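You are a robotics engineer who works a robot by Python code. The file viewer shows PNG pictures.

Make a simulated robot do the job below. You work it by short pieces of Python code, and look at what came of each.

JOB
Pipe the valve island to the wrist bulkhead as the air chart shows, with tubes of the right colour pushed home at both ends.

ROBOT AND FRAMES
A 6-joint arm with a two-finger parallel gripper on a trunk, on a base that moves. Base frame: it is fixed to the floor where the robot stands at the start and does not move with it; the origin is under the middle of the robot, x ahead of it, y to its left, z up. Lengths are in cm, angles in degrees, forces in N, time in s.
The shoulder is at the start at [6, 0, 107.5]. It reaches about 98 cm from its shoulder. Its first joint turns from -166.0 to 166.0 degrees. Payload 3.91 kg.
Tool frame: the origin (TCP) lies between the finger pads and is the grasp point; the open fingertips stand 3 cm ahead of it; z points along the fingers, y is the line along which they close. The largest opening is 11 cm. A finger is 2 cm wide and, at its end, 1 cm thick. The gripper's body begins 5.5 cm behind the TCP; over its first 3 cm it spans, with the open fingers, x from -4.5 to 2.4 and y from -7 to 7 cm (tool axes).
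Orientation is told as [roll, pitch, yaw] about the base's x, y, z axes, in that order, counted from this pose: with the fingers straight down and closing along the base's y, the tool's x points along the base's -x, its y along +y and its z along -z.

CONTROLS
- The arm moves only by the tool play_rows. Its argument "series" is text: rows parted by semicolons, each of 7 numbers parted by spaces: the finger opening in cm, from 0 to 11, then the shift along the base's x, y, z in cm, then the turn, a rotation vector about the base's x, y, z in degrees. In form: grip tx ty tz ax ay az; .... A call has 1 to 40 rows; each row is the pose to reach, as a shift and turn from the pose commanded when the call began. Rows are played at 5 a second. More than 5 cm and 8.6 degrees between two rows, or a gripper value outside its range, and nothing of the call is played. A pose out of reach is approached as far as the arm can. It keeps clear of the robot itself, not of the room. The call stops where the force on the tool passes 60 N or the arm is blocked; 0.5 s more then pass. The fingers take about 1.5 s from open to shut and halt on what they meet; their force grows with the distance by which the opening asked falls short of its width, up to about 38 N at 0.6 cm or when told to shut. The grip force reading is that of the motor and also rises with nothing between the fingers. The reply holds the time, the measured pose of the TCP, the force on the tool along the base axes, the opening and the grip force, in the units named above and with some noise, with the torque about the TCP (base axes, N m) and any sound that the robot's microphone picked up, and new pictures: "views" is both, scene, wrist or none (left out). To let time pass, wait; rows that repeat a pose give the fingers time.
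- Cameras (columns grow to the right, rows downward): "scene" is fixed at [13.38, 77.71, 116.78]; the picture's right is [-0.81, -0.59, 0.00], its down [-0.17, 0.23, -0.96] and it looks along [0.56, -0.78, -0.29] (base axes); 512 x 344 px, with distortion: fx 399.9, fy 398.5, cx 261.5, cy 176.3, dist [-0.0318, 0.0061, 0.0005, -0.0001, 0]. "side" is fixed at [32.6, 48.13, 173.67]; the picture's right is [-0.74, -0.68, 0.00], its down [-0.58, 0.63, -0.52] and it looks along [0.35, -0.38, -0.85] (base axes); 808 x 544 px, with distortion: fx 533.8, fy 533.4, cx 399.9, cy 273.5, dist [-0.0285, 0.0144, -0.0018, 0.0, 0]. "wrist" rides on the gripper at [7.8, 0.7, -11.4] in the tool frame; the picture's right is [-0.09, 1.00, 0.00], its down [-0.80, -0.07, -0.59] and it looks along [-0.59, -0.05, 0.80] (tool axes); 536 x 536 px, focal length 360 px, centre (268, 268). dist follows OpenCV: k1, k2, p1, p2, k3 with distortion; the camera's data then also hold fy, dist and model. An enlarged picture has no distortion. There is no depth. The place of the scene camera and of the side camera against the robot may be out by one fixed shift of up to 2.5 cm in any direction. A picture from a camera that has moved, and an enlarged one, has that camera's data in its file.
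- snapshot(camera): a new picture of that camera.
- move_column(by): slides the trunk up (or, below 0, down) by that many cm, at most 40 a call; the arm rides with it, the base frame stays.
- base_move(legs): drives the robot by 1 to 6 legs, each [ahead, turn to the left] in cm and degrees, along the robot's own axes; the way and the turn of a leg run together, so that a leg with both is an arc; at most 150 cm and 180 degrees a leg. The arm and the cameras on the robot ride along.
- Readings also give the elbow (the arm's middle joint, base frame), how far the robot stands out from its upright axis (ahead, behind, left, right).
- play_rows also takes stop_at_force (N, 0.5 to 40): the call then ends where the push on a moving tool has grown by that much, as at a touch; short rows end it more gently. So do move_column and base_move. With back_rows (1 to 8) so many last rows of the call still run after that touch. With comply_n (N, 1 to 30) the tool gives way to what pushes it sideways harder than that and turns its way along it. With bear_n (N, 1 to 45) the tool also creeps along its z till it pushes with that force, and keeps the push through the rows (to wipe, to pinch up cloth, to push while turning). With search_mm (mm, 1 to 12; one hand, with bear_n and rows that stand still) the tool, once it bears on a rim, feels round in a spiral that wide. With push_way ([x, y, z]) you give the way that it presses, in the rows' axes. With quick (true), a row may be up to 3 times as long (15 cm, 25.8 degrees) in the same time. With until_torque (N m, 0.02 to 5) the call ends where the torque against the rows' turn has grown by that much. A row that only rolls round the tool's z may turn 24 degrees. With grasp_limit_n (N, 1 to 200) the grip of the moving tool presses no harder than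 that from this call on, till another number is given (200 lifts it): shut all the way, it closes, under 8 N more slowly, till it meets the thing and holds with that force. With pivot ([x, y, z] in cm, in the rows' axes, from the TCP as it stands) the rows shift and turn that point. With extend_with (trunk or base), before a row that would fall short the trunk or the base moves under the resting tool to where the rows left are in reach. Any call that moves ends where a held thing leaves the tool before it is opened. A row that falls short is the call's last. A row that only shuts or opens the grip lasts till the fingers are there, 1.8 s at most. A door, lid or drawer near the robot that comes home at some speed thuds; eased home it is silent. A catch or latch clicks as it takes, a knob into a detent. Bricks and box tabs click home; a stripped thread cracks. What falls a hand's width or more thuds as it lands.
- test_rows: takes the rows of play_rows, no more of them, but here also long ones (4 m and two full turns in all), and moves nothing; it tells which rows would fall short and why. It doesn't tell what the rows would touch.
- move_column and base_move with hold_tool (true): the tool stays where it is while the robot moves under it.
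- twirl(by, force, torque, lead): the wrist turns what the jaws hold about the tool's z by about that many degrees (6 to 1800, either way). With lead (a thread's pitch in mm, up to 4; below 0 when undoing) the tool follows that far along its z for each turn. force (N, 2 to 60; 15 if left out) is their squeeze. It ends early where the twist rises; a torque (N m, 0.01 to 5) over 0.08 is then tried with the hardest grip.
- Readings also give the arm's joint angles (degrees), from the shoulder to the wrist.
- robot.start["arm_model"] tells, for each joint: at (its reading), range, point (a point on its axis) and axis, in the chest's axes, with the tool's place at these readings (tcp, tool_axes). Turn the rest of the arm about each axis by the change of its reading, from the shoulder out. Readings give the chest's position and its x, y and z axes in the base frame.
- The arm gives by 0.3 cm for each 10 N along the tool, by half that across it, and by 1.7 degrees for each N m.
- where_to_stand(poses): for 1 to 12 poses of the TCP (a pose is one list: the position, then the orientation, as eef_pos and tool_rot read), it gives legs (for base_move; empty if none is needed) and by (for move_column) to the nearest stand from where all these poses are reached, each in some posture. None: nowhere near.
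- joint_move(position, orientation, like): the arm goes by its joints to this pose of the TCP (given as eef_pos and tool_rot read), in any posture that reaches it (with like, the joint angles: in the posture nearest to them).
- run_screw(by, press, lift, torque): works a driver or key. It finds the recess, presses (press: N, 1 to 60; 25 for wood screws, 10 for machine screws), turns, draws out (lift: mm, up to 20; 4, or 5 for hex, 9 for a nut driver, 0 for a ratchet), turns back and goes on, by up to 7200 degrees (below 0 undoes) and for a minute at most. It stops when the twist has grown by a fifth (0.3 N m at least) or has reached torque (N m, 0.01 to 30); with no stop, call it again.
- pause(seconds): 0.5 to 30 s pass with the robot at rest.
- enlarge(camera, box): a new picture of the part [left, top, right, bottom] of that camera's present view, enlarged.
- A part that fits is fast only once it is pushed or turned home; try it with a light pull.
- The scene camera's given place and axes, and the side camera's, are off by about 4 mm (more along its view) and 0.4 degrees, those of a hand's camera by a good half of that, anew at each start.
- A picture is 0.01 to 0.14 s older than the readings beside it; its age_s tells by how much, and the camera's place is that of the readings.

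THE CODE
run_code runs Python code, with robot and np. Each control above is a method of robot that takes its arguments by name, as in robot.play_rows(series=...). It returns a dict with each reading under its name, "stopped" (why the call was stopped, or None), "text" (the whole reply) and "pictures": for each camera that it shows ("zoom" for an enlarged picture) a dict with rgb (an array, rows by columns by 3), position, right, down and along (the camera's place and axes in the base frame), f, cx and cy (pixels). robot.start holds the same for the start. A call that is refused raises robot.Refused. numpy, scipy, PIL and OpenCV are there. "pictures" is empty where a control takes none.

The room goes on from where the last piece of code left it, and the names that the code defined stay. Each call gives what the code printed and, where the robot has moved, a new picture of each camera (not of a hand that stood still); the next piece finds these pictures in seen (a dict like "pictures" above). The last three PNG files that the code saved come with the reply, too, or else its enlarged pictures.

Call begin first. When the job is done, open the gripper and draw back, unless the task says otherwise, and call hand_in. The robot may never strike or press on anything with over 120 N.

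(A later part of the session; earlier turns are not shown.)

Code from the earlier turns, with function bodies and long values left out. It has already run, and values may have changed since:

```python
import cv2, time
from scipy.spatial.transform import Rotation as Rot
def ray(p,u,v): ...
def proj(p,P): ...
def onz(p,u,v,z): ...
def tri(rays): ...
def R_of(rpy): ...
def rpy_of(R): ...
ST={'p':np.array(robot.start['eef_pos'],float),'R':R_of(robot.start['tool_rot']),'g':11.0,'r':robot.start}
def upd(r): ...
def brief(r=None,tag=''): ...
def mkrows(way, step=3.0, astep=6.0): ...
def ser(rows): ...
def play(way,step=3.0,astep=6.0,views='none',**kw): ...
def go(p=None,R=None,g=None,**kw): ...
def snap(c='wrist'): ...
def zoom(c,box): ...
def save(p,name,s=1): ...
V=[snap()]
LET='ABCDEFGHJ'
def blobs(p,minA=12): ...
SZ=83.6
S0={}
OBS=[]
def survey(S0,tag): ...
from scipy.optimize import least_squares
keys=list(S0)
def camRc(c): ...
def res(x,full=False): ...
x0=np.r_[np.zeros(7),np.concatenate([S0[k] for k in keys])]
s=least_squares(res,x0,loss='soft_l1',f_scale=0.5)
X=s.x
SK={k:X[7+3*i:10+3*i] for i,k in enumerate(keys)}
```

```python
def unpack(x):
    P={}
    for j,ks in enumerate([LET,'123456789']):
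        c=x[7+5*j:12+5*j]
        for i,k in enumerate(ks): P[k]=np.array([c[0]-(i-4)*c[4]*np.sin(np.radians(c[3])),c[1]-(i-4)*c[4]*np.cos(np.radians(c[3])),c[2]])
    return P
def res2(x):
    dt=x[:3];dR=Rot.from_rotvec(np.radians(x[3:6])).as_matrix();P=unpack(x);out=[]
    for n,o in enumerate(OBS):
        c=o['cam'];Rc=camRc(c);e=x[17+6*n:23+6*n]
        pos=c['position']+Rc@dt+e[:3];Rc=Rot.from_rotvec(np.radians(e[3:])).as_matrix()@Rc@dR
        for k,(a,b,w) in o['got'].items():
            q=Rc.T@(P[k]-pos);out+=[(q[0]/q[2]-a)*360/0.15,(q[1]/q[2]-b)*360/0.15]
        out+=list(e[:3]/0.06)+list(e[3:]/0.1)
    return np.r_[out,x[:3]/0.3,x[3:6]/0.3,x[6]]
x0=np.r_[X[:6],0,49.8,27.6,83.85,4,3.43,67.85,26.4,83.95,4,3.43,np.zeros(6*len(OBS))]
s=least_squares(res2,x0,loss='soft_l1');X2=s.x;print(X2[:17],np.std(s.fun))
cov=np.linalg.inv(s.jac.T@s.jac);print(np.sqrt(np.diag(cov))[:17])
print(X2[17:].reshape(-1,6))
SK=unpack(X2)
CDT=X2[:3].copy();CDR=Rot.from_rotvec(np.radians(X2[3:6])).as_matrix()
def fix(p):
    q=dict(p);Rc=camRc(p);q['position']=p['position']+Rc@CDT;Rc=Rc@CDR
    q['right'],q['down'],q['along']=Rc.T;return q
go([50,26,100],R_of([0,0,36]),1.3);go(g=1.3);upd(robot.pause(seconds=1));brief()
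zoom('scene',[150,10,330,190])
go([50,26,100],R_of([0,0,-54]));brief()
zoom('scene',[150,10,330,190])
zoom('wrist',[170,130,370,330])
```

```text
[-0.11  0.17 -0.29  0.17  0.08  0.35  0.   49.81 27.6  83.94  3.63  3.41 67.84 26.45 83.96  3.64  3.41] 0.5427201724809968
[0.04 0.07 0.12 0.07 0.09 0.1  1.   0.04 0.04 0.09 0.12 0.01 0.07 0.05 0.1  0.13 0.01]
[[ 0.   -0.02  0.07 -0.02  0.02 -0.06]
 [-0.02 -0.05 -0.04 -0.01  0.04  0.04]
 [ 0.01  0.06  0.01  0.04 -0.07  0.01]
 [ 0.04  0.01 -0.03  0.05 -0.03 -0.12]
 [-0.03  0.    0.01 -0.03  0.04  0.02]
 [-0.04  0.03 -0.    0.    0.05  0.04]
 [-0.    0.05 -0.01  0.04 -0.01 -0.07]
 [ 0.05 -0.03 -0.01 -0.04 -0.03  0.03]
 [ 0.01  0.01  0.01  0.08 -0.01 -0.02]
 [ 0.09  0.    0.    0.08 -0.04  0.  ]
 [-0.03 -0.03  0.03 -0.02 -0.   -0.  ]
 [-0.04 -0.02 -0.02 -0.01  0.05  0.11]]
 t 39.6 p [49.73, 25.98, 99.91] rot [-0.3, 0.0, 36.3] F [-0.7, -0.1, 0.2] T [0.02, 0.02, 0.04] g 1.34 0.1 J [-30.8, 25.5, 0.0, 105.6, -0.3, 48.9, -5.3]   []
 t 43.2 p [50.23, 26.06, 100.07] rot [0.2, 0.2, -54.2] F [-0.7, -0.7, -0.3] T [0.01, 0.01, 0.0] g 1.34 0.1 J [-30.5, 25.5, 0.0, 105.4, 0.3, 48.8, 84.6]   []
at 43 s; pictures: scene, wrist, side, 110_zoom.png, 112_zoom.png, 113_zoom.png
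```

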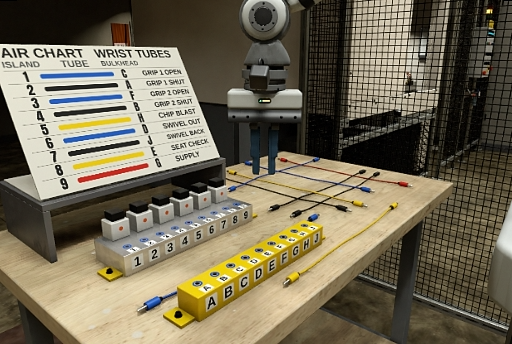

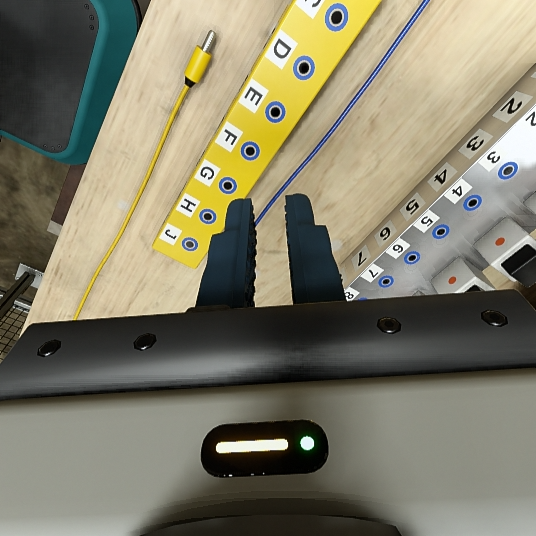

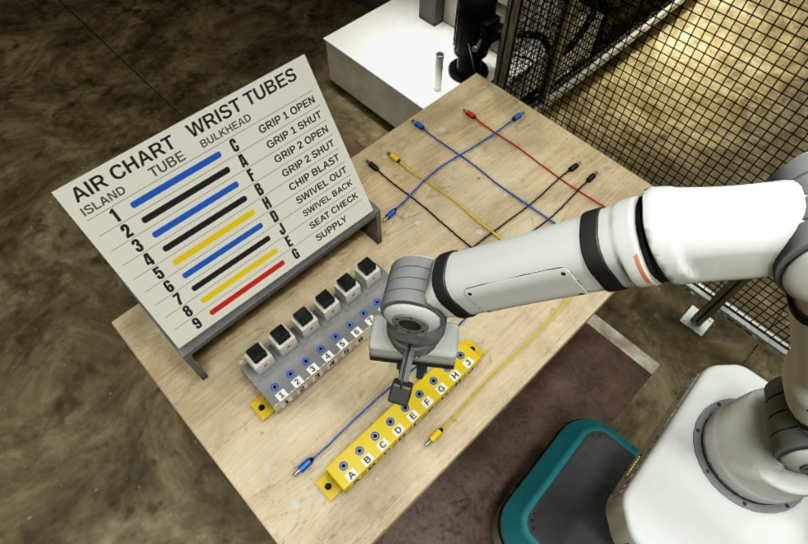

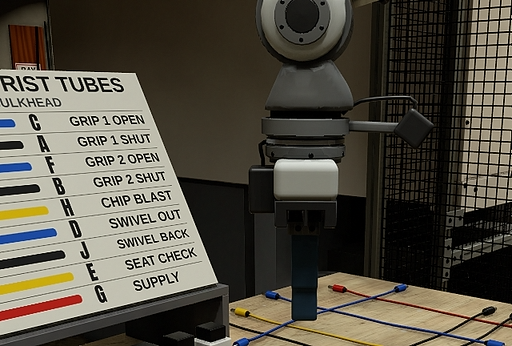

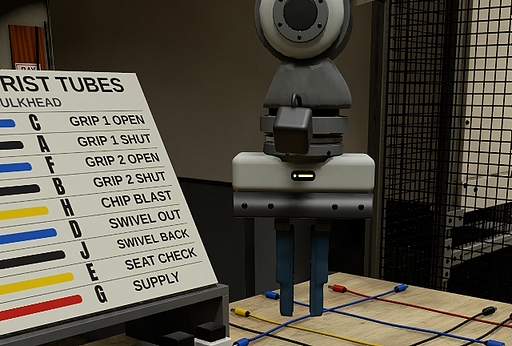

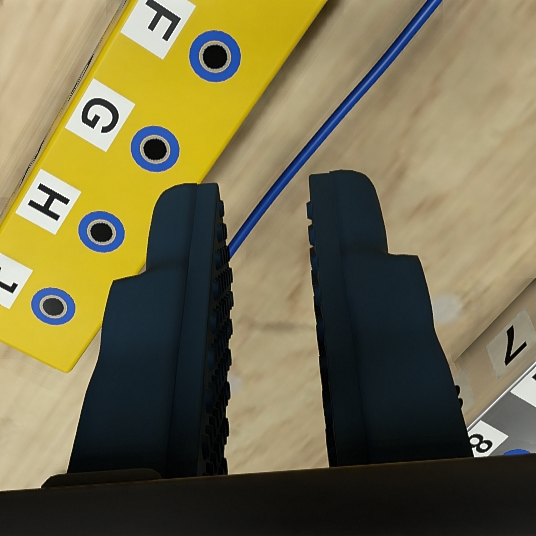

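```python
def meas(n=3):
    ps=[];Rs=[];F=[]
    for i in range(n):
        r=robot.pause(seconds=0.5);ps.append(r['eef_pos']);Rs.append(R_of(r['tool_rot']));F.append(r['wrist_force'])
    ST['r']=r;ST['F']=np.mean(F,0)
    return np.mean(ps,0),Rot.from_matrix(np.array(Rs)).mean().as_matrix(),np.array(ps),np.array([rpy_of(R) for R in Rs])
p,R,ps,es=meas(10);print(p,ps.std(0),es.mean(0),es.std(0))
ST['p'],ST['R']=p,R
def play(way,step=3.0,astep=6.0,views='none',**kw):
    rows=mkrows(way,step,astep)
    while rows:
        ch,rows=rows[:40],rows[40:]
        r=robot.play_rows(series=ser(ch),views=views if not rows else 'none',**kw);ST['g']=ch[-1][2];ST['r']=r
        pm=np.array(r['eef_pos'],float)
        if r['stopped'] or 'bear_n' in kw or 'comply_n' in kw or np.linalg.norm(pm-ch[-1][0])>0.8:
            upd(r)
            if r['stopped'] or np.linalg.norm(pm-ch[-1][0])>0.8: print('!!',r['stopped'],pm-ch[-1][0]);break
        else: ST['p'],ST['R']=ch[-1][0],ch[-1][1]
    return r
def sync(n=4,show=True):
    p,R,_,_=meas(n)
    if show: print('sync dp',p-ST['p'],'dR',np.degrees(Rot.from_matrix(R@ST['R'].T).as_rotvec()),'F',ST['F'])
    return p,R
go([56,42,97],R_of([0,12,0]),11);sync()
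PA=fix(snap());c=proj(PA,[55.5,45,80.6]);print(c)
ZA=fix(zoom('wrist',[c[0]-50,c[1]-50,c[0]+50,c[1]+50]))
go([54,3,97],R_of([0,12,0]),11);sync()
PB=fix(snap());c=proj(PB,[53.5,2,80.6]);print(c)
ZB=fix(zoom('wrist',[c[0]-50,c[1]-50,c[0]+50,c[1]+50]))
```

```text
[ 50.22  26.05 100.08] [0. 0. 0.] [  0.3   0.3 -54.2] [0. 0. 0.]
sync dp [-0.09  0.05  0.07] dR [-0.29 -0.3  -0.04] F [0.28 0.33 0.25]
[310.98 166.29]
sync dp [-0.02  0.12 -0.01] dR [-0.29 -0.3  -0.04] F [-0.42 -0.05 -0.08]
[259.86 169.76]
at 58 s; pictures: scene, wrist, side, 131_zoom.png, 138_zoom.png
```

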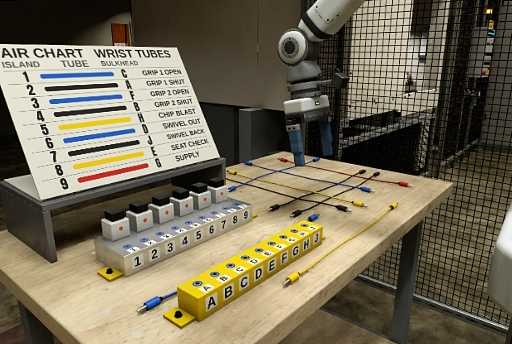

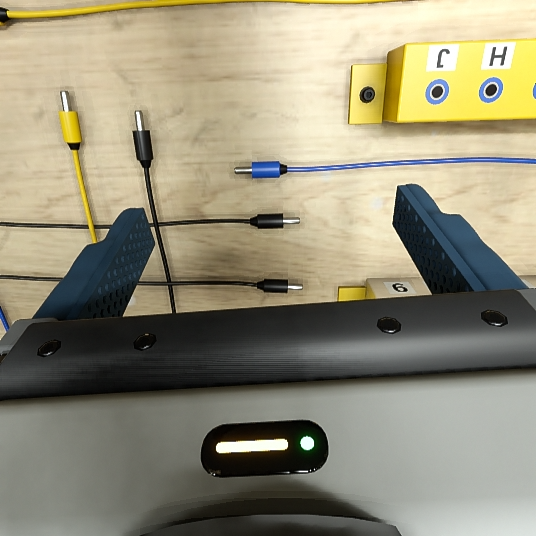

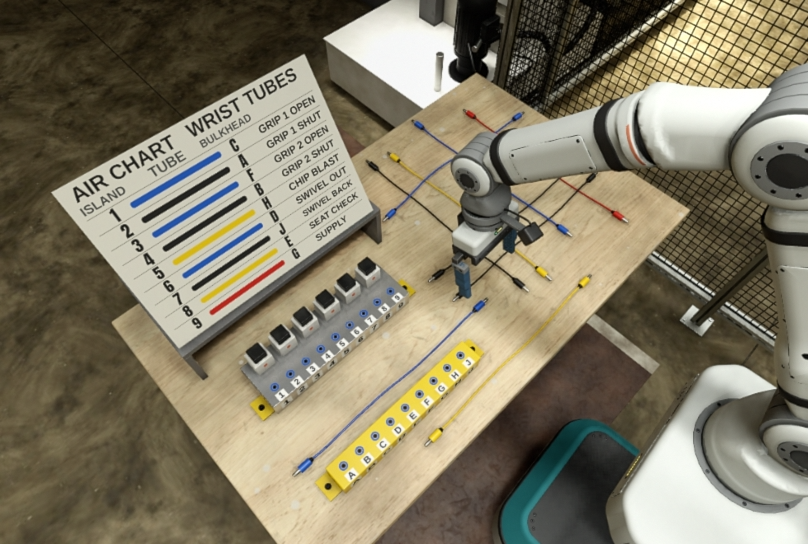

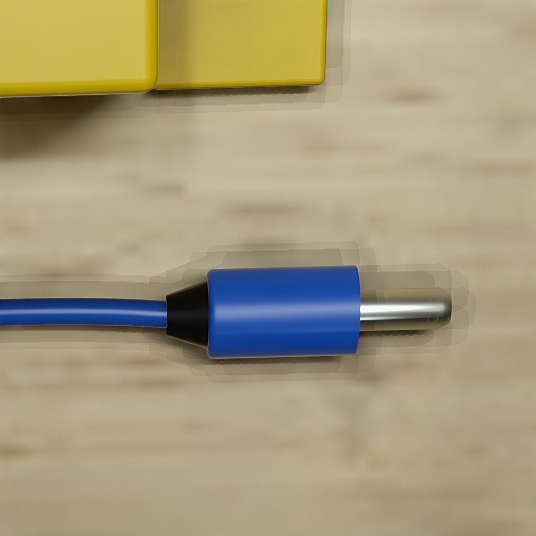

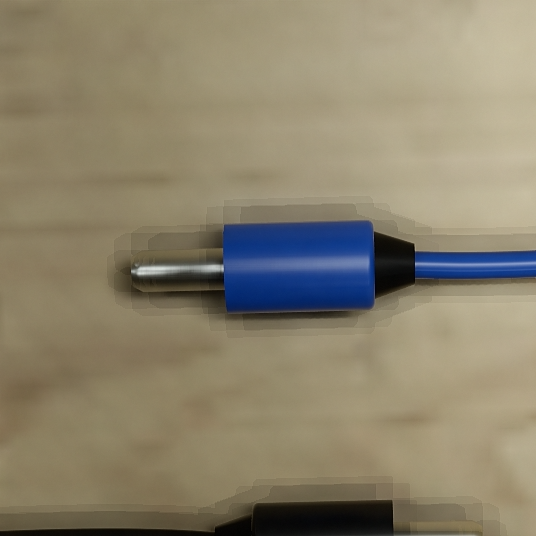

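```python
h=80.55
for Z,pts in [(ZA,dict(tip=(452,309),sh=(359,310.5),back=(208,313),boot=(167,313.5),e1=(283,266),e2=(283,357),p1=(400,289),p2=(400,331),t1=(100,298),t2=(100,325))),(ZB,dict(tip=(131,271),sh=(225,269),back=(374,265),boot=(415,264),e1=(300,222),e2=(300,312),p1=(180,249),p2=(180,292),t1=(470,252),t2=(470,279)))]:
    Q={k:onz(Z,*v,h) for k,v in pts.items()};n=lambda a,b:round(float(np.linalg.norm(Q[a]-Q[b])),2)
    print(Q['tip'],Q['sh'],Q['back'],'pin',n('tip','sh'),'body',n('sh','back'),'boot',n('back','boot'),'dia',n('e1','e2'),'pin d',n('p1','p2'),'tube',n('t1','t2'))
# tool pose from camera
CT=np.mean([o['R'].T@(o['cam']['position']-o['p']) for o in OBS[5:]],0)
CR=Rot.from_matrix(np.array([o['R'].T@camRc(o['cam']) for o in OBS[5:]])).mean().as_matrix()
def toolcam(p):
    u,_,vt=np.linalg.svd(camRc(p));R=(u@vt)@CR.T;return p['position']-R@CT,R
print(CT)
go([45,5,90],R_of([0,0,0]),1.3);go([45,5,84.2]);p,R=sync(1);q=snap();print(toolcam(q)[0],rpy_of(toolcam(q)[1]))
r=go([45,5,82.4],step=0.1,stop_at_force=3);brief();p,R=sync(1);print(toolcam(snap())[0])
go([45,5,90]);sync(1)
```

```text
[56.33 47.72 80.55] [56.23 46.34 80.55] [56.06 44.08 80.55] pin 1.39 body 2.26 boot 0.62 dia 1.35 pin d 0.62 tube 0.4
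[53.39 -0.04 80.55] [53.48  1.37 80.55] [53.62  3.58 80.55] pin 1.41 body 2.22 boot 0.61 dia 1.31 pin d 0.63 tube 0.39
[  7.76   0.65 -11.34]
sync dp [-0.01 -0.12  0.  ] dR [-0.1  0.  -0.1] F [-0.1 -1.2 -0.2]
[44.97  4.98 84.21] [-0.07 -0.13 -0.12]
!! stopped in row 15: the force on the tool changed by as much as was asked; the commanded pose now lies on the row's line, as far along as the tool got [-0.1   0.01  0.64]
 t 64.2 p [44.9, 5.01, 83.04] rot [0.0, -0.1, -0.1] F [0.5, -0.5, 0.7] T [0.03, 0.01, 0.02] g 1.32 0.1 J [-7.4, 34.7, 0.0, 130.1, -0.2, 15.2, 7.7] STOP stopped in row 15: the force on the tool changed by as much as was asked; the commanded pose now lies on the row's line, as far along as the tool got []
sync dp [0. 0. 0.] dR [-0.1  0.  -0. ] F [1.1 0.  0.3]
[44.98  5.04 82.97]
sync dp [-0.11  0.07 -0.1 ] dR [-0.1  0.  -0. ] F [-0.7  0.   0.2]
at 66 s; pictures: scene, wrist, side
```

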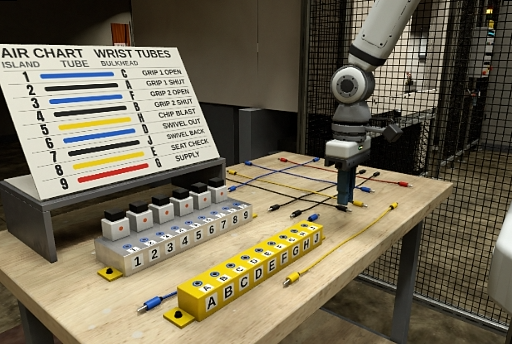

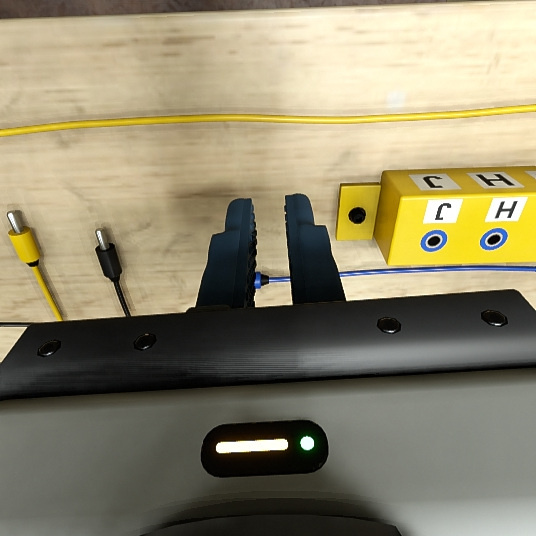

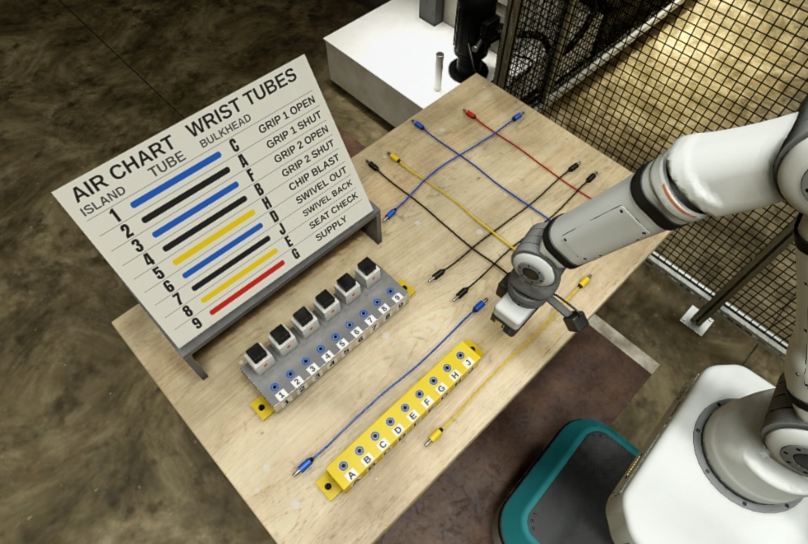

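```python
AM=robot.start['arm_model'];JI=[0,1,3,4,5,6]
AT=np.array(AM['at'])[JI];RNG=np.array(AM['range'])[JI];PT=np.array(AM['point'])[JI];AX=np.array(AM['axis'])[JI];AX/=np.linalg.norm(AX,axis=1)[:,None]
def fk(q,chest=None,full=False):
    chest=np.array(ST['r']['chest position']) if chest is None else chest
    C=np.array(ST['r']['chest axes']).T
    R=C.copy();t=np.array(chest,float);pts=[];axs=[]
    for i in range(6):
        pts.append(R@PT[i]+t);axs.append(R@AX[i])
        Ri=Rot.from_rotvec(AX[i]*np.radians(q[i]-AT[i])).as_matrix()
        t=t+R@(PT[i]-Ri@PT[i]);R=R@Ri
    p=R@np.array(AM['tcp'])+t;Rt=R@np.array(AM['tool_axes']).T
    return (p,Rt,np.array(pts),np.array(axs)) if full else (p,Rt)
def ik(p,R,q0,chest=None,it=40):
    q=np.array(q0,float)
    for _ in range(it):
        pp,RR,pts,axs=fk(q,chest,True)
        e=np.r_[(p-pp)/20,Rot.from_matrix(R@RR.T).as_rotvec()]
        if np.linalg.norm(e)<2e-4: break
        J=np.vstack([np.cross(axs,pp-pts).T/20,axs.T])
        dq=np.linalg.solve(J.T@J+1e-4*np.eye(6),J.T@e);m=np.abs(dq).max()
        q+=np.degrees(dq*min(1,0.4/m))
    return q,np.linalg.norm(e)
def qnow(): return np.array(ST['r']['joint angles'])[JI]
def check(way,chest=None,q0=None,verbose=True,start=None):
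    if start is not None: sv=(ST['p'],ST['R']);ST['p'],ST['R']=start
    rows=mkrows(way,2.0,4.0)
    if start is not None: ST['p'],ST['R']=sv
    q=qnow() if q0 is None else q0;qs=[q];bad=0
    for p,R,g in rows:
        q,e=ik(p,R,q,chest);qs.append(q);bad=max(bad,e)
    qs=np.array(qs);marg=np.minimum(qs-RNG[:,0],RNG[:,1]-qs).min(0);st=np.abs(np.diff(qs,axis=0)).max()
    ok=bad<0.01 and marg.min()>2 and st<25
    if verbose: print('OK ' if ok else 'BAD','err %.3f'%bad,'margin',marg.round(),'maxstep %.0f'%st,'qend',qs[-1].round())
    return ok,qs[-1]
print(fk(qnow())[0],ST['p'])
def Rpick(dyaw,a=45):  # dyaw: heading of the pin direction
    return R_of([0,a,dyaw-180])
def Rins(Lyaw,th=45):  # Lyaw: heading from plug toward the hand
    return R_of([0,-th,Lyaw-180])
Lrow=180-3.63
for ch in [107.5,97.5,87.5]:
    C=np.array([0,-0.06,ch]);print('chest',ch)
    for nm,P,Ly in [('A',SK['A'],Lrow),('J',SK['J'],Lrow),('1+y',SK['1'],Lrow-90),('1',SK['1'],Lrow),('1d',SK['1'],Lrow+55),('9d',SK['9'],Lrow+55),('9-y',SK['9'],Lrow+90)]:
        R=Rins(Ly);p=P+[0,0,1.2]-R[:,2]*2.5
        q,e=ik(p,R,[-25,30,90,0,60,25-(Ly-180)],C);print(nm,q.round(),round(e,3))
```

```text
[45.04  5.03 89.86] [45.  5. 90.]
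chest 107.5
A [-56.  45. 108. -90.  38. 141.] 0.0
J [ -29.   35.  144. -146.   44.  179.] 0.0
1+y [-41.  94.   0. -30. 117. 131.] 0.44
1 [-42.  56.  84. -81.  31. 115.] 0.0
1d [ -28.   53.   91.  108.   17. -126.] 0.0
9d [  -0.   45.  108.   99.   34. -142.] 0.0
9-y [   3.   53.   89.   59.   56. -132.] 0.0
chest 97.5
A [-56.  34. 109. -77.  39. 123.] 0.0
J [ -29.   16.  144. -130.   30.  158.] 0.0
1+y [-41.  88.  -2. -32. 124. 127.] 0.433
1 [-42.  46.  84. -67.  33.  98.] 0.0
1d [-28.  43.  91.  78.  17. -94.] 0.0
9d [  -0.   34.  109.   82.   34. -122.] 0.0
9-y [   3.   44.   89.   54.   61. -123.] 0.0
chest 87.5
A [-56.  25. 105. -63.  43. 105.] 0.0
J [-29.   1. 140. -91.  23. 115.] 0.0
1+y [-42.  81.  -2. -33. 130. 124.] 0.499
1 [-42.  39.  81. -54.  39.  82.] 0.0
1d [-28.  35.  87.  49.  22. -64.] 0.0
9d [  -0.   25.  105.   65.   37. -101.] 0.0
9-y [   3.   36.   86.   50.   68. -113.] 0.0
at 66 s; pictures: none, as the robot has not moved
```

```python
TZ=80.0
def unit(v): v=np.array(v,float);return v/np.linalg.norm(v)
def circ(c,d,r,n=24):
    a=unit(np.cross(d,[0.3,0.5,0.81]));b=np.cross(d,a);t=np.linspace(0,2*np.pi,n,endpoint=False)
    return c+r*(np.outer(np.cos(t),a)+np.outer(np.sin(t),b))
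# a plug = (sh, d): centre of the shoulder face and pin direction
def plug_hulls(p,sh,d):
    body=np.vstack([circ(sh,d,0.65),circ(sh-2.15*d,d,0.65),circ(sh-2.2*d,d,0.58)])
    pin=np.vstack([circ(sh,d,0.3),circ(sh+1.25*d,d,0.3),circ(sh+1.4*d,d,0.19)])
    boot=np.vstack([circ(sh-2.2*d,d,0.5),circ(sh-2.8*d,d,0.3)])
    return [cv2.convexHull(proj(p,x).astype(np.float32))[:,0] for x in (body,pin,boot)]
def overlay(p,plugs=(),pts=(),rings=(),name=None,col=(0,255,0)):
    im=p['rgb'].copy()
    for sh,d in plugs:
        for h in plug_hulls(p,sh,d): cv2.polylines(im,[np.round(h*16).astype(np.int32)],True,col,1,cv2.LINE_AA,4)
    for P in pts:
        u=proj(p,P);cv2.drawMarker(im,(int(round(u[0])),int(round(u[1]))),(255,0,255),cv2.MARKER_CROSS,12,1)
    for P in rings:
        cv2.polylines(im,[np.round(proj(p,circ(P,np.array([0,0,1.]),0.75))*16).astype(np.int32)],True,(255,0,255),1,cv2.LINE_AA,4)
    if name: save(im,name)
    return im
def wz(P,half=50,cam='wrist'):
    p=snap(cam);p=fix(p) if cam=='wrist' else p;c=proj(p,P);H,W=p['rgb'].shape[:2]
    hw=half*W/H
    l=np.clip(c[0]-hw,0,W-2*hw);t=np.clip(c[1]-half,0,H-2*half)
    z=zoom(cam,[l,t,l+2*hw,t+2*half]);return fix(z) if cam=='wrist' else z
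def grasp_pose(sh,d,a=45,m=1.72,clear=0.05):
    R=Rpick(np.degrees(np.arctan2(d[1],d[0])),a)
    corner=sh-m*d;corner=np.array([corner[0],corner[1],TZ+clear])
    return corner-R@np.array([-1,0,3.]),R
sh=onz(ZA,359,310.5,80.65)-np.array([0,0,0]);d=unit(onz(ZA,452,309,80.65)-onz(ZA,167,313.5,80.65));print(sh,d)
go([48,10,100]);r=upd(robot.move_column(by=-10));brief();
pg,Rg=grasp_pose(sh,d);print(pg)
way=[([50,25,100],None,2.6),(pg+[0,0,12],Rg,2.6),(pg+[0,0,4],Rg,2.6)]
ok,_=check(way+[(pg,Rg,None)])
```

```text
[56.21 46.32 80.65] [0.07 1.   0.  ]
 t 69.1 p [48.05, 10.03, 90.06] rot [-0.1, -0.1, -0.1] F [-0.2, -0.9, -1.1] T [-0.03, -0.05, -0.01] g 1.32 0.0 J [-13.5, 16.5, 0.0, 120.1, -0.1, 43.4, 13.6]   []
[55.98 43.2  82.88]
OK  err 0.000 margin [134.  74.  27.  87.  51.  92.] maxstep 3 qend [-30.  44.  97.  77.  37.  60.]
at 69 s; pictures: scene, wrist, side
```

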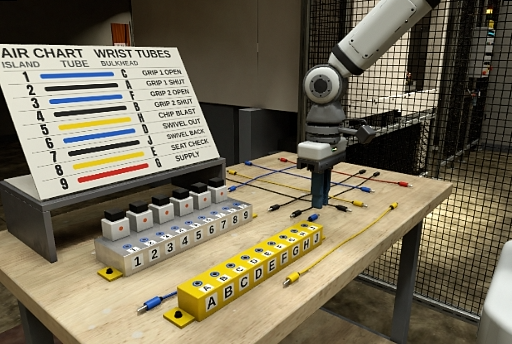

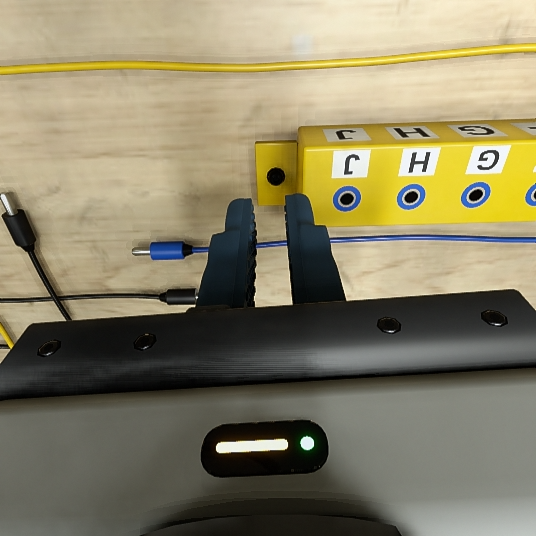

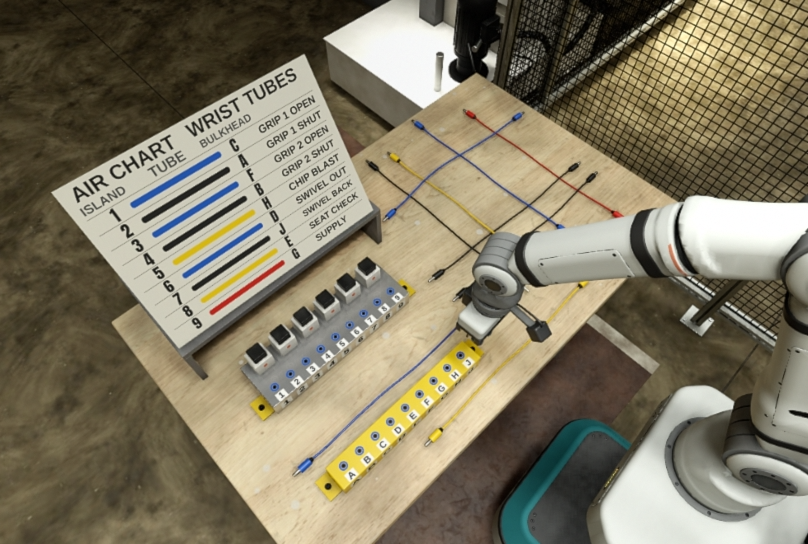

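```python
play([([48,10,100],None,None)]+way);sync(1);brief()
Z=wz(sh-0.7*d,55);overlay(Z,[(sh,d)],name='a.png');print(toolcam(snap())[0]-ST['p'])
Z2=wz(sh+[0,-4,4],45,'scene');save(Z2,'b.png')
```

```text
sync dp [-0.07  0.08 -0.11] dR [-0.01 -0.14  0.09] F [-0.1  0.1  0.7]
 t 76.2 p [55.91, 43.28, 86.77] rot [0.2, 45.0, -94.0] F [-0.1, 0.1, 0.7] T [0.03, -0.01, 0.01] g 2.62 0.1 J [-30.6, 40.0, 0.0, 96.8, 71.8, 37.5, 66.8]   []
[ 0.1  -0.07 -0.1 ]
at 76 s; pictures: scene, wrist, side, a.png, b.png
```

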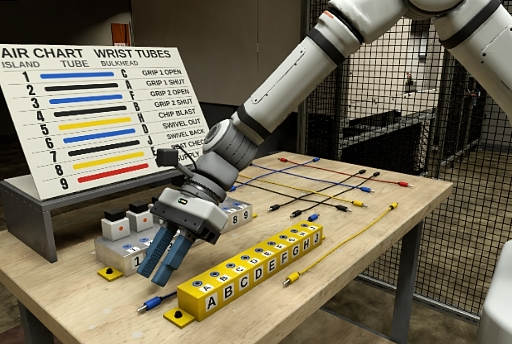

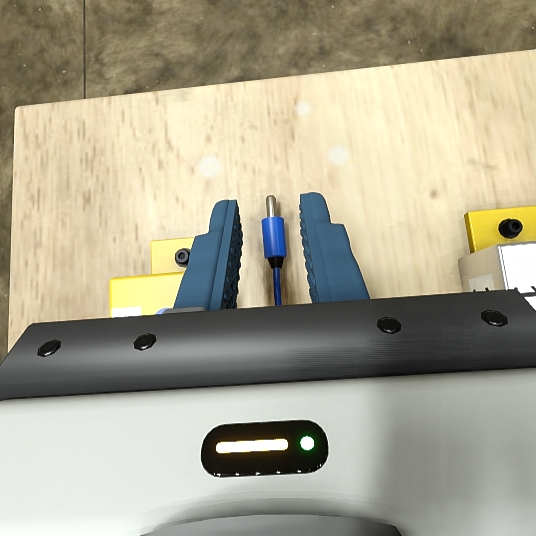

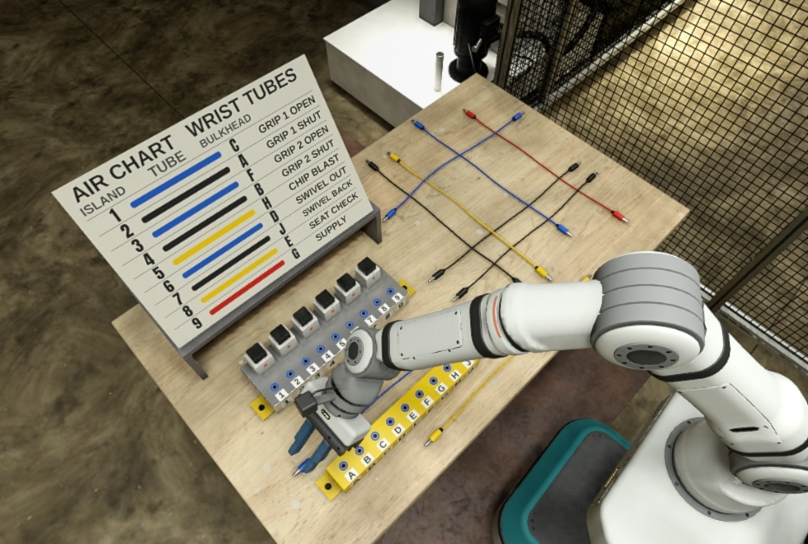

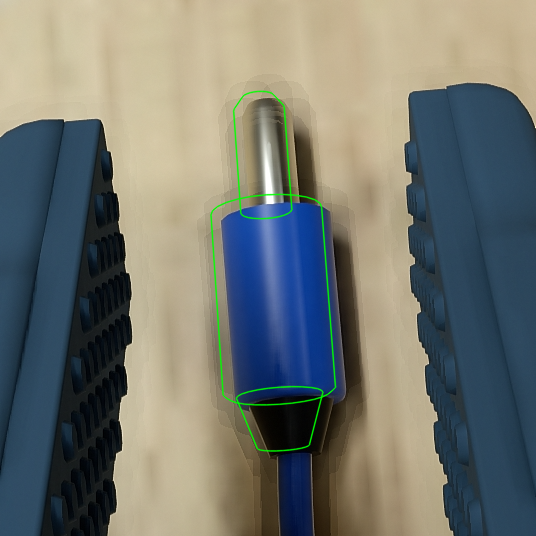

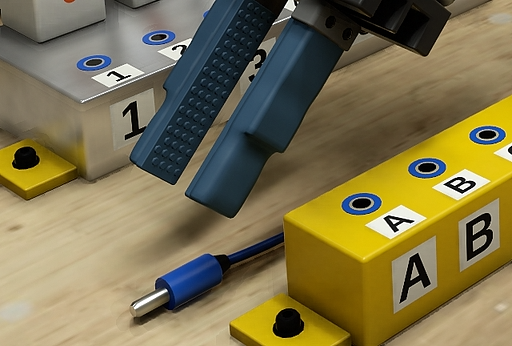

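```python
from scipy.optimize import minimize
from scipy.ndimage import map_coordinates, gaussian_filter
ST['n']=3;ST['nr']=5
def kf(pm,Rm):
    ST['n']=min(ST['n']+1,10);ST['nr']=min(ST['nr']+1,12)
    ST['p']=ST['p']+(pm-ST['p'])/ST['n']
    ST['R']=Rot.from_rotvec(Rot.from_matrix(Rm@ST['R'].T).as_rotvec()/ST['nr']).as_matrix()@ST['R']
def play(way,step=3.0,astep=6.0,views='none',free=True,**kw):
    rows=mkrows(way,step,astep)
    while rows:
        ch,rows=rows[:40],rows[40:]
        r=robot.play_rows(series=ser(ch),views=views if not rows else 'none',**kw);ST['g']=ch[-1][2];ST['r']=r
        pm=np.array(r['eef_pos'],float)
        if r['stopped'] or 'bear_n' in kw or 'comply_n' in kw or np.linalg.norm(pm-ch[-1][0])>0.8:
            upd(r);ST['n']=1;ST['nr']=1
            if r['stopped'] or np.linalg.norm(pm-ch[-1][0])>0.8: print('!!',r['stopped'],pm-ch[-1][0]);break
        else:
            ST['p'],ST['R']=ch[-1][0],ch[-1][1]
            if free and not rows and np.linalg.norm(r['wrist_force'])<2.5 and np.linalg.norm(pm-ST['p'])<0.45: kf(pm,R_of(r['tool_rot']))
    return r
CRC=CR@CDR;CTC=CT+CR@CDT
def fix(p,pose=None):
    pt,Rt=pose or (ST['p'],ST['R'])
    q=dict(p);q['raw']=toolcam(p);q['position']=pt+Rt@CTC;q['right'],q['down'],q['along']=(Rt@CRC).T;q['tool']=(pt.copy(),Rt.copy());return q
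def like(im,col):
    im=gaussian_filter(im.astype(np.float32),(0.8,0.8,0))+4;r,g,b=im[...,0],im[...,1],im[...,2];sg=lambda x:1/(1+np.exp(-np.clip(x,-30,30)))
    if col=='blue': return sg((b/g-1.55)/0.06)*sg((b-30)/5)
    if col=='yellow': return sg((0.45-b/r)/0.04)*sg((g/r-0.62)/0.03)*sg((r-60)/8)
    if col=='red': return sg((r/g-1.9)/0.12)*sg((r-35)/5)
    if col=='black': return sg((95-g)/10)*sg((0.22-(r-b)/(r+8))/0.04)*sg((0.2-(b-r)/(b+8))/0.04)
def sil(p,sh,d,col):
    h=plug_hulls(p,sh,d)[0].astype(float);c=h.mean(0)
    h2=np.vstack([h,h[:1]]);seg=np.diff(h2,axis=0);l=np.linalg.norm(seg,axis=1);cum=np.r_[0,np.cumsum(l)]
    s=np.linspace(0,cum[-1],160,endpoint=False);i=np.clip(np.searchsorted(cum,s,side='right')-1,0,len(l)-1)
    P=h2[i]+seg[i]*((s-cum[i])/np.maximum(l[i],1e-9))[:,None];n=np.stack([seg[i,1],-seg[i,0]],1)/np.maximum(l[i],1e-9)[:,None]
    n*=np.sign(((P-c)*n).sum(1))[:,None]
    return P,n
def score(p,Lm,sh,d,col,w):
    P,n=sil(p,sh,d,col)
    f=lambda Q:map_coordinates(Lm,[Q[:,1],Q[:,0]],order=1,mode='nearest')
    return np.mean(f(P-w*n)-f(P+w*n))
def hd(y,el=0): return np.array([np.cos(np.radians(y))*np.cos(np.radians(el)),np.sin(np.radians(y))*np.cos(np.radians(el)),np.sin(np.radians(el))])
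def fit_lying(p,sh,d,col,rng=0.8,z=80.65):
    L=like(p['rgb'],col);sc=p['f']/np.linalg.norm(sh-p['position']);y0=np.degrees(np.arctan2(d[1],d[0]))
    mk=lambda x:(np.array([x[0],x[1],z])+1.1*hd(x[2]),hd(x[2]))
    c=sh-1.1*d;Ls=gaussian_filter(L,0.12*sc)
    g=np.arange(-rng,rng+.01,0.2)
    x=max(([c[0]+a,c[1]+b,y0+e] for a in g for b in g for e in (-12,0,12)),key=lambda x:score(p,Ls,*mk(x),col,0.2*sc))
    for sg,w in [(0.08,0.12),(0.025,0.04)]:
        Ls=gaussian_filter(L,sg*sc)
        s=minimize(lambda x:-score(p,Ls,*mk(x),col,w*sc),x,method='Nelder-Mead',options=dict(initial_simplex=np.vstack([x,np.array(x)+np.diag([.08,.08,3])]),xatol=0.005,fatol=1e-4));x=s.x
    return (*mk(x),-s.fun)
Z=wz(sh-0.7*d,55);sh2,d2,scq=fit_lying(Z,sh,d,'blue');print(sh,d,sh2,d2,scq);overlay(Z,[(sh2,d2)],name='a.png')
sh,d=sh2,d2
```

```text
[56.21 46.32 80.65] [0.07 1.   0.  ] [56.14 46.47 80.65] [0.06 1.   0.  ] 0.3798525333404541
at 76 s; pictures: a.png
```

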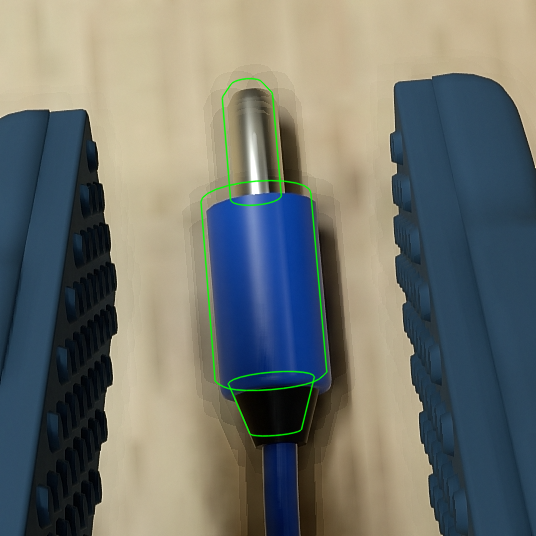

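```python
im=Z['rgb'];print(im[290,205:335:8]);print(im[185:205:3,260]);print(im[380:405:3,275])
def like(im,col):
    im=gaussian_filter(im.astype(np.float32),(0.8,0.8,0))+4;r,g,b=im[...,0],im[...,1],im[...,2];sg=lambda x:1/(1+np.exp(-np.clip(x,-30,30)))
    if col=='blue': return sg((b/g-1.15)/0.05)*sg((b-30)/5)
    if col=='yellow': return sg((0.48-b/r)/0.04)*sg((g/r-0.62)/0.03)*sg((r-70)/8)
    if col=='red': return sg((r/g-1.65)/0.1)*sg((r-35)/5)
    if col=='black': return sg((95-g)/10)*sg((0.22-(r-b)/(r+8))/0.04)*sg((0.2-(b-r)/(b+8))/0.04)
sh2,d2,scq=fit_lying(Z,sh,d,'blue');print(sh2,d2,scq)
o=overlay(Z,[(sh2,d2)]);L=like(Z['rgb'],'blue');save(np.hstack([o,np.dstack([(L*255).astype(np.uint8)]*3)]),'a.png')
sh,d=sh2,d2
```

```text
[[151 143 121]
 [ 75  80 104]
 [ 36  64 124]
 [ 23  58 126]
 [ 16  56 131]
 [ 24  60 134]
 [ 65  91 151]
 [ 87 108 165]
 [ 49  80 154]
 [ 25  68 152]
 [ 46  82 161]
 [ 12  59 145]
 [  9  54 136]
 [ 20  54 125]
 [ 43  58 103]
 [ 27  21  18]
 [ 50  41  31]]
[[151 155 148]
 [160 165 157]
 [167 172 167]
 [ 75 100 154]
 [ 66 102 181]
 [ 64 101 179]
 [ 67 103 180]]
[[ 14  41 100]
 [  6  28  79]
 [ 12  19  38]
 [ 11  12  11]
 [ 10  11  11]
 [ 10  11  11]
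 [ 10  11  11]
 [ 10  12  11]
 [ 11  11  11]]
[56.18 46.33 80.65] [0.06 1.   0.  ] 0.6970095634460449
at 76 s; pictures: a.png
```

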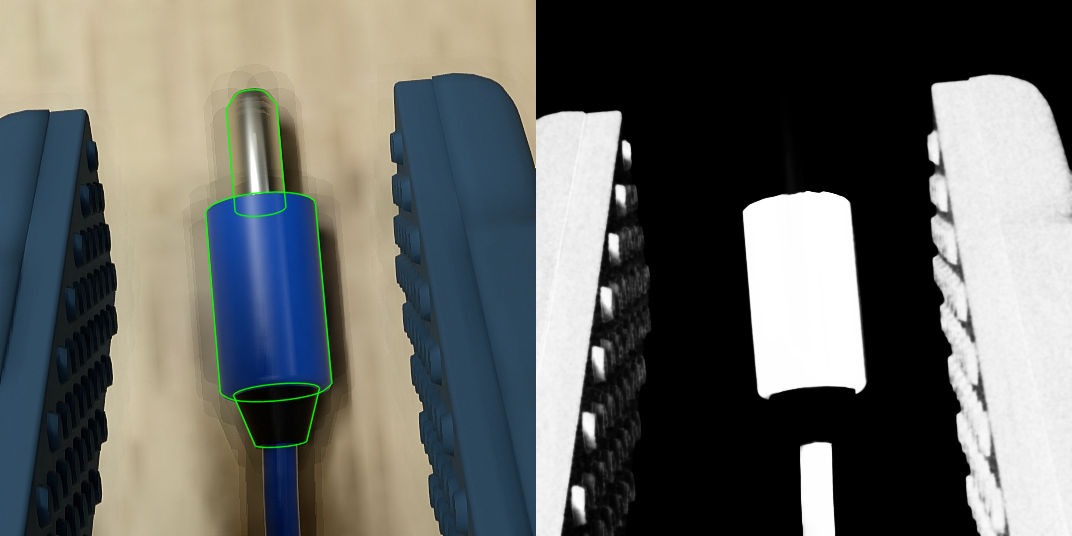

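```python
pg,Rg=grasp_pose(sh,d)
go(pg+[0,0,1.0],Rg,step=1.0)
r=go(pg+[0,0,-0.25],step=0.1,stop_at_force=3);brief();print('touch z - planned',ST['p'][2]-pg[2])
Z=wz(sh-0.7*d,55);overlay(Z,[(sh,d)],name='a.png')
Z2=wz(sh+[0,-2,2],30,'scene');save(Z2,'b.png')
```

```text
!! stopped in row 13: the force on the tool changed by as much as was asked; the commanded pose now lies on the row's line, as far along as the tool got [-0.06  0.16  0.18]
 t 80.4 p [55.93, 43.36, 82.81] rot [0.4, 44.9, -93.4] F [0.1, 0.6, 1.6] T [0.01, 0.0, -0.03] g 2.62 0.1 J [-30.4, 44.0, 0.0, 96.8, 76.7, 36.8, 60.2] STOP stopped in row 13: the force on the tool changed by as much as was asked; the commanded pose now lies on the row's line, as far along as the tool got []
touch z - planned -0.0684271247461794
at 80 s; pictures: scene, wrist, side, a.png, b.png
```

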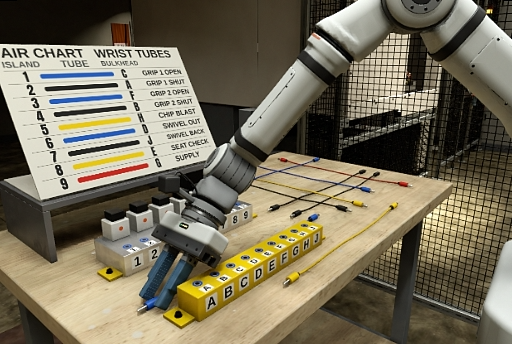

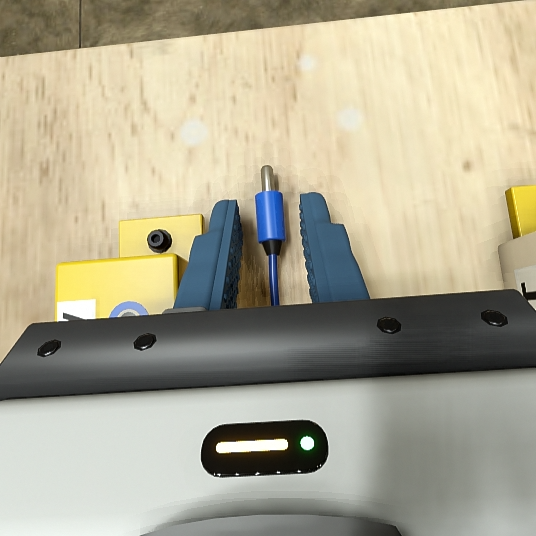

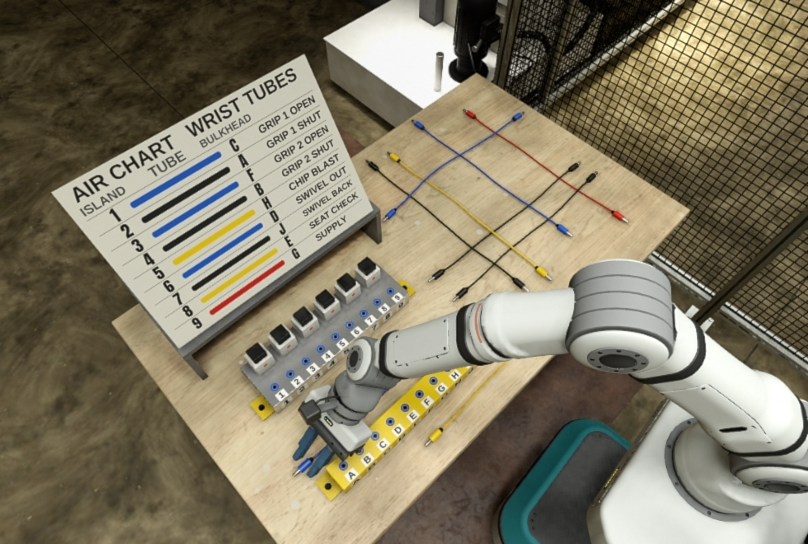

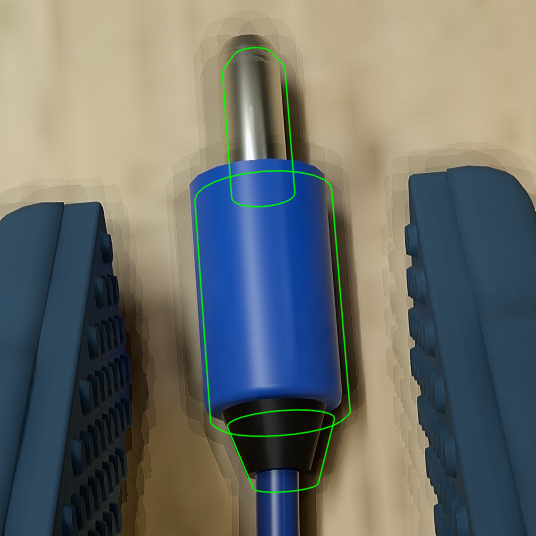

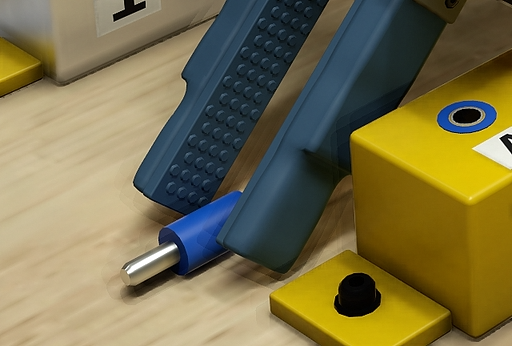

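```python
def play(way,step=3.0,astep=6.0,views='none',free=True,**kw):
    rows=mkrows(way,step,astep)
    while rows:
        ch,rows=rows[:40],rows[40:]
        r=robot.play_rows(series=ser(ch),views=views if not rows else 'none',**kw);ST['g']=ch[-1][2];ST['r']=r
        pm=np.array(r['eef_pos'],float)
        if r['stopped'] and "lies on the row's line" in r['stopped'] and np.allclose(ch[-1][1],ST['R'],atol=0.01) and len(way)==1:
            u=unit(ch[-1][0]-ST['p']);ST['p']=ST['p']+u*((pm-ST['p'])@u);ST['n']=2;break
        if r['stopped'] or 'bear_n' in kw or 'comply_n' in kw or np.linalg.norm(pm-ch[-1][0])>1.2:
            upd(r);ST['n']=1;ST['nr']=1
            if r['stopped'] or np.linalg.norm(pm-ch[-1][0])>1.2: print('!!',r['stopped'],pm-ch[-1][0]);break
        else:
            ST['p'],ST['R']=ch[-1][0],ch[-1][1]
            if free and not rows and np.linalg.norm(r['wrist_force'])<2.5 and np.linalg.norm(pm-ST['p'])<0.45: kf(pm,R_of(r['tool_rot']))
    return r
ST['p']=np.array([pg[0],pg[1],pg[2]-0.07]);ST['R']=Rg;ST['n']=4;ST['nr']=8
go(pg+[0,0,-0.02],free=False)
go(g=0,free=False);go(g=0,free=False);brief()
HP=(ST['R'].T@(sh-ST['p']),ST['R'].T@d);print(HP)
def held(): return ST['p']+ST['R']@HP[0],ST['R']@HP[1]
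Z=wz(held()[0],55);overlay(Z,[held()],name='a.png')
go(pg+[0,-1,8],step=1.0);brief()
Z=wz(held()[0],55);overlay(Z,[held()],name='b.png')
Z2=wz(held()[0]+[0,-8,-2],70,'scene');save(Z2,'c.png')
```

```text
t 82.0 p [56.0, 43.15, 82.87] rot [0.3, 44.9, -93.1] F [0.4, -0.5, -0.3] T [0.0, -0.02, 0.01] g 1.16 38.0 J [-30.3, 44.0, 0.0, 96.8, 76.1, 37.2, 60.3]   []
(array([ 0.65, -0.  ,  3.78]), array([0.71, 0.  , 0.71]))
 t 84.2 p [56.05, 42.27, 90.89] rot [0.2, 44.9, -93.2] F [-0.5, 0.3, -0.1] T [-0.03, 0.0, 0.02] g 1.16 37.8 J [-29.4, 36.0, 0.0, 96.4, 65.9, 40.5, 72.5]   []
at 84 s; pictures: scene, wrist, side, a.png, b.png, c.png
```

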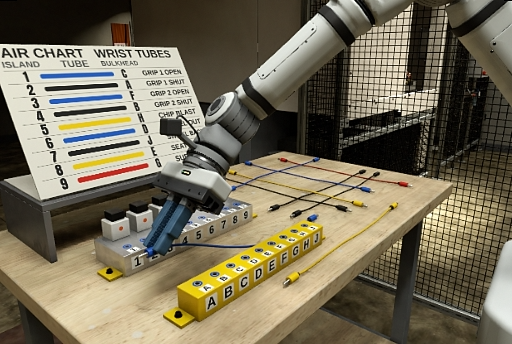

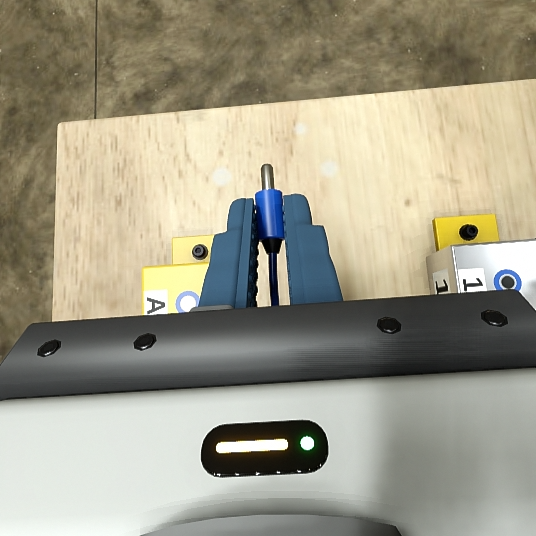

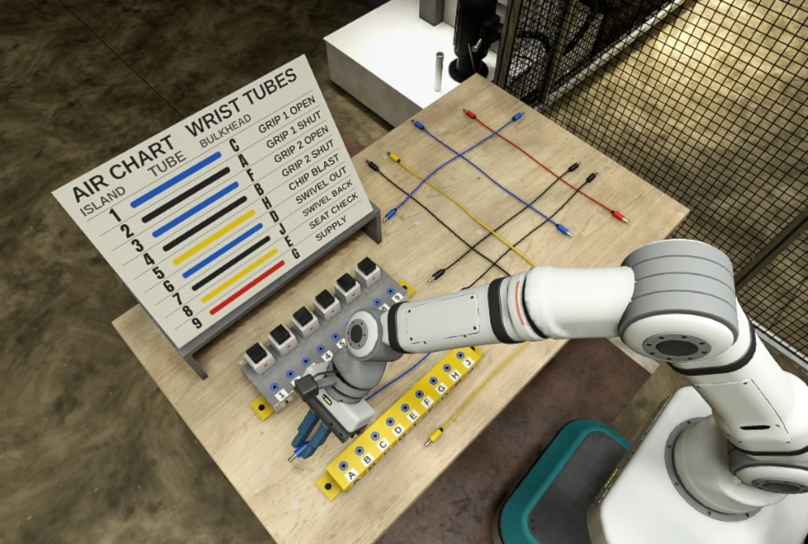

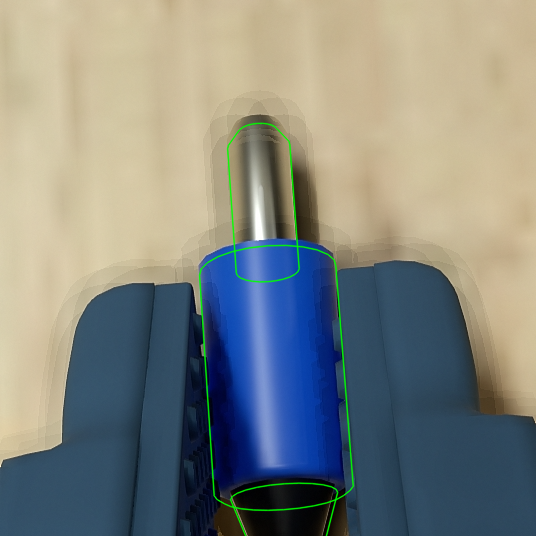

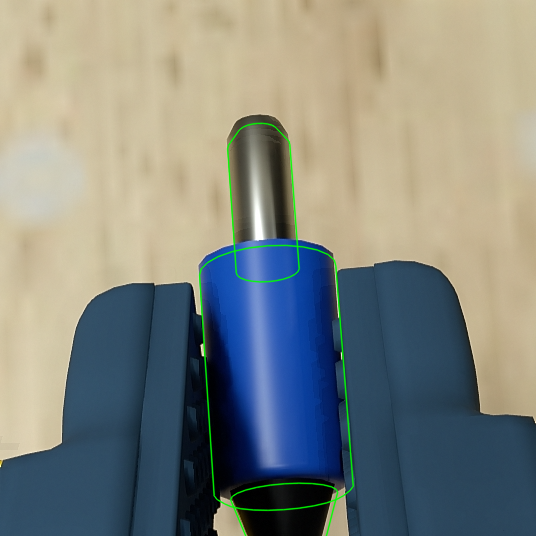

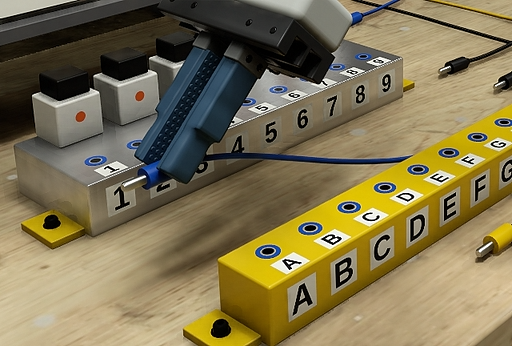

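```python
def pose_for(shw,R): return np.array(shw,float)-R@HP[0]
def wp(shw,e): R=R_of(e) if not isinstance(e,np.ndarray) else e;return (pose_for(shw,R),R,None)
way=[wp([58,42,94],[0,0,-70]),wp([61,40,94],[0,-45,-3.63])]
if check(way)[0]: play(way);brief()
Z=wz(held()[0],55);overlay(Z,[held()],name='a.png')
Z2=wz(held()[0]+[0,-12,-2],90,'scene');save(Z2,'c.png',1.5)
```

```text
OK  err 0.000 margin [117.  75.  51.  98.  40.  64.] maxstep 7 qend [-47.  31.  94. -60.  39.  94.]
 t 89.4 p [58.78, 40.1, 97.01] rot [0.3, -45.1, -3.7] F [0.5, -0.5, -0.3] T [0.01, -0.01, -0.02] g 1.16 38.2 J [-47.0, 30.7, 0.0, 94.7, -60.2, 38.9, 94.2]   []
at 89 s; pictures: scene, wrist, side, a.png, c.png
```

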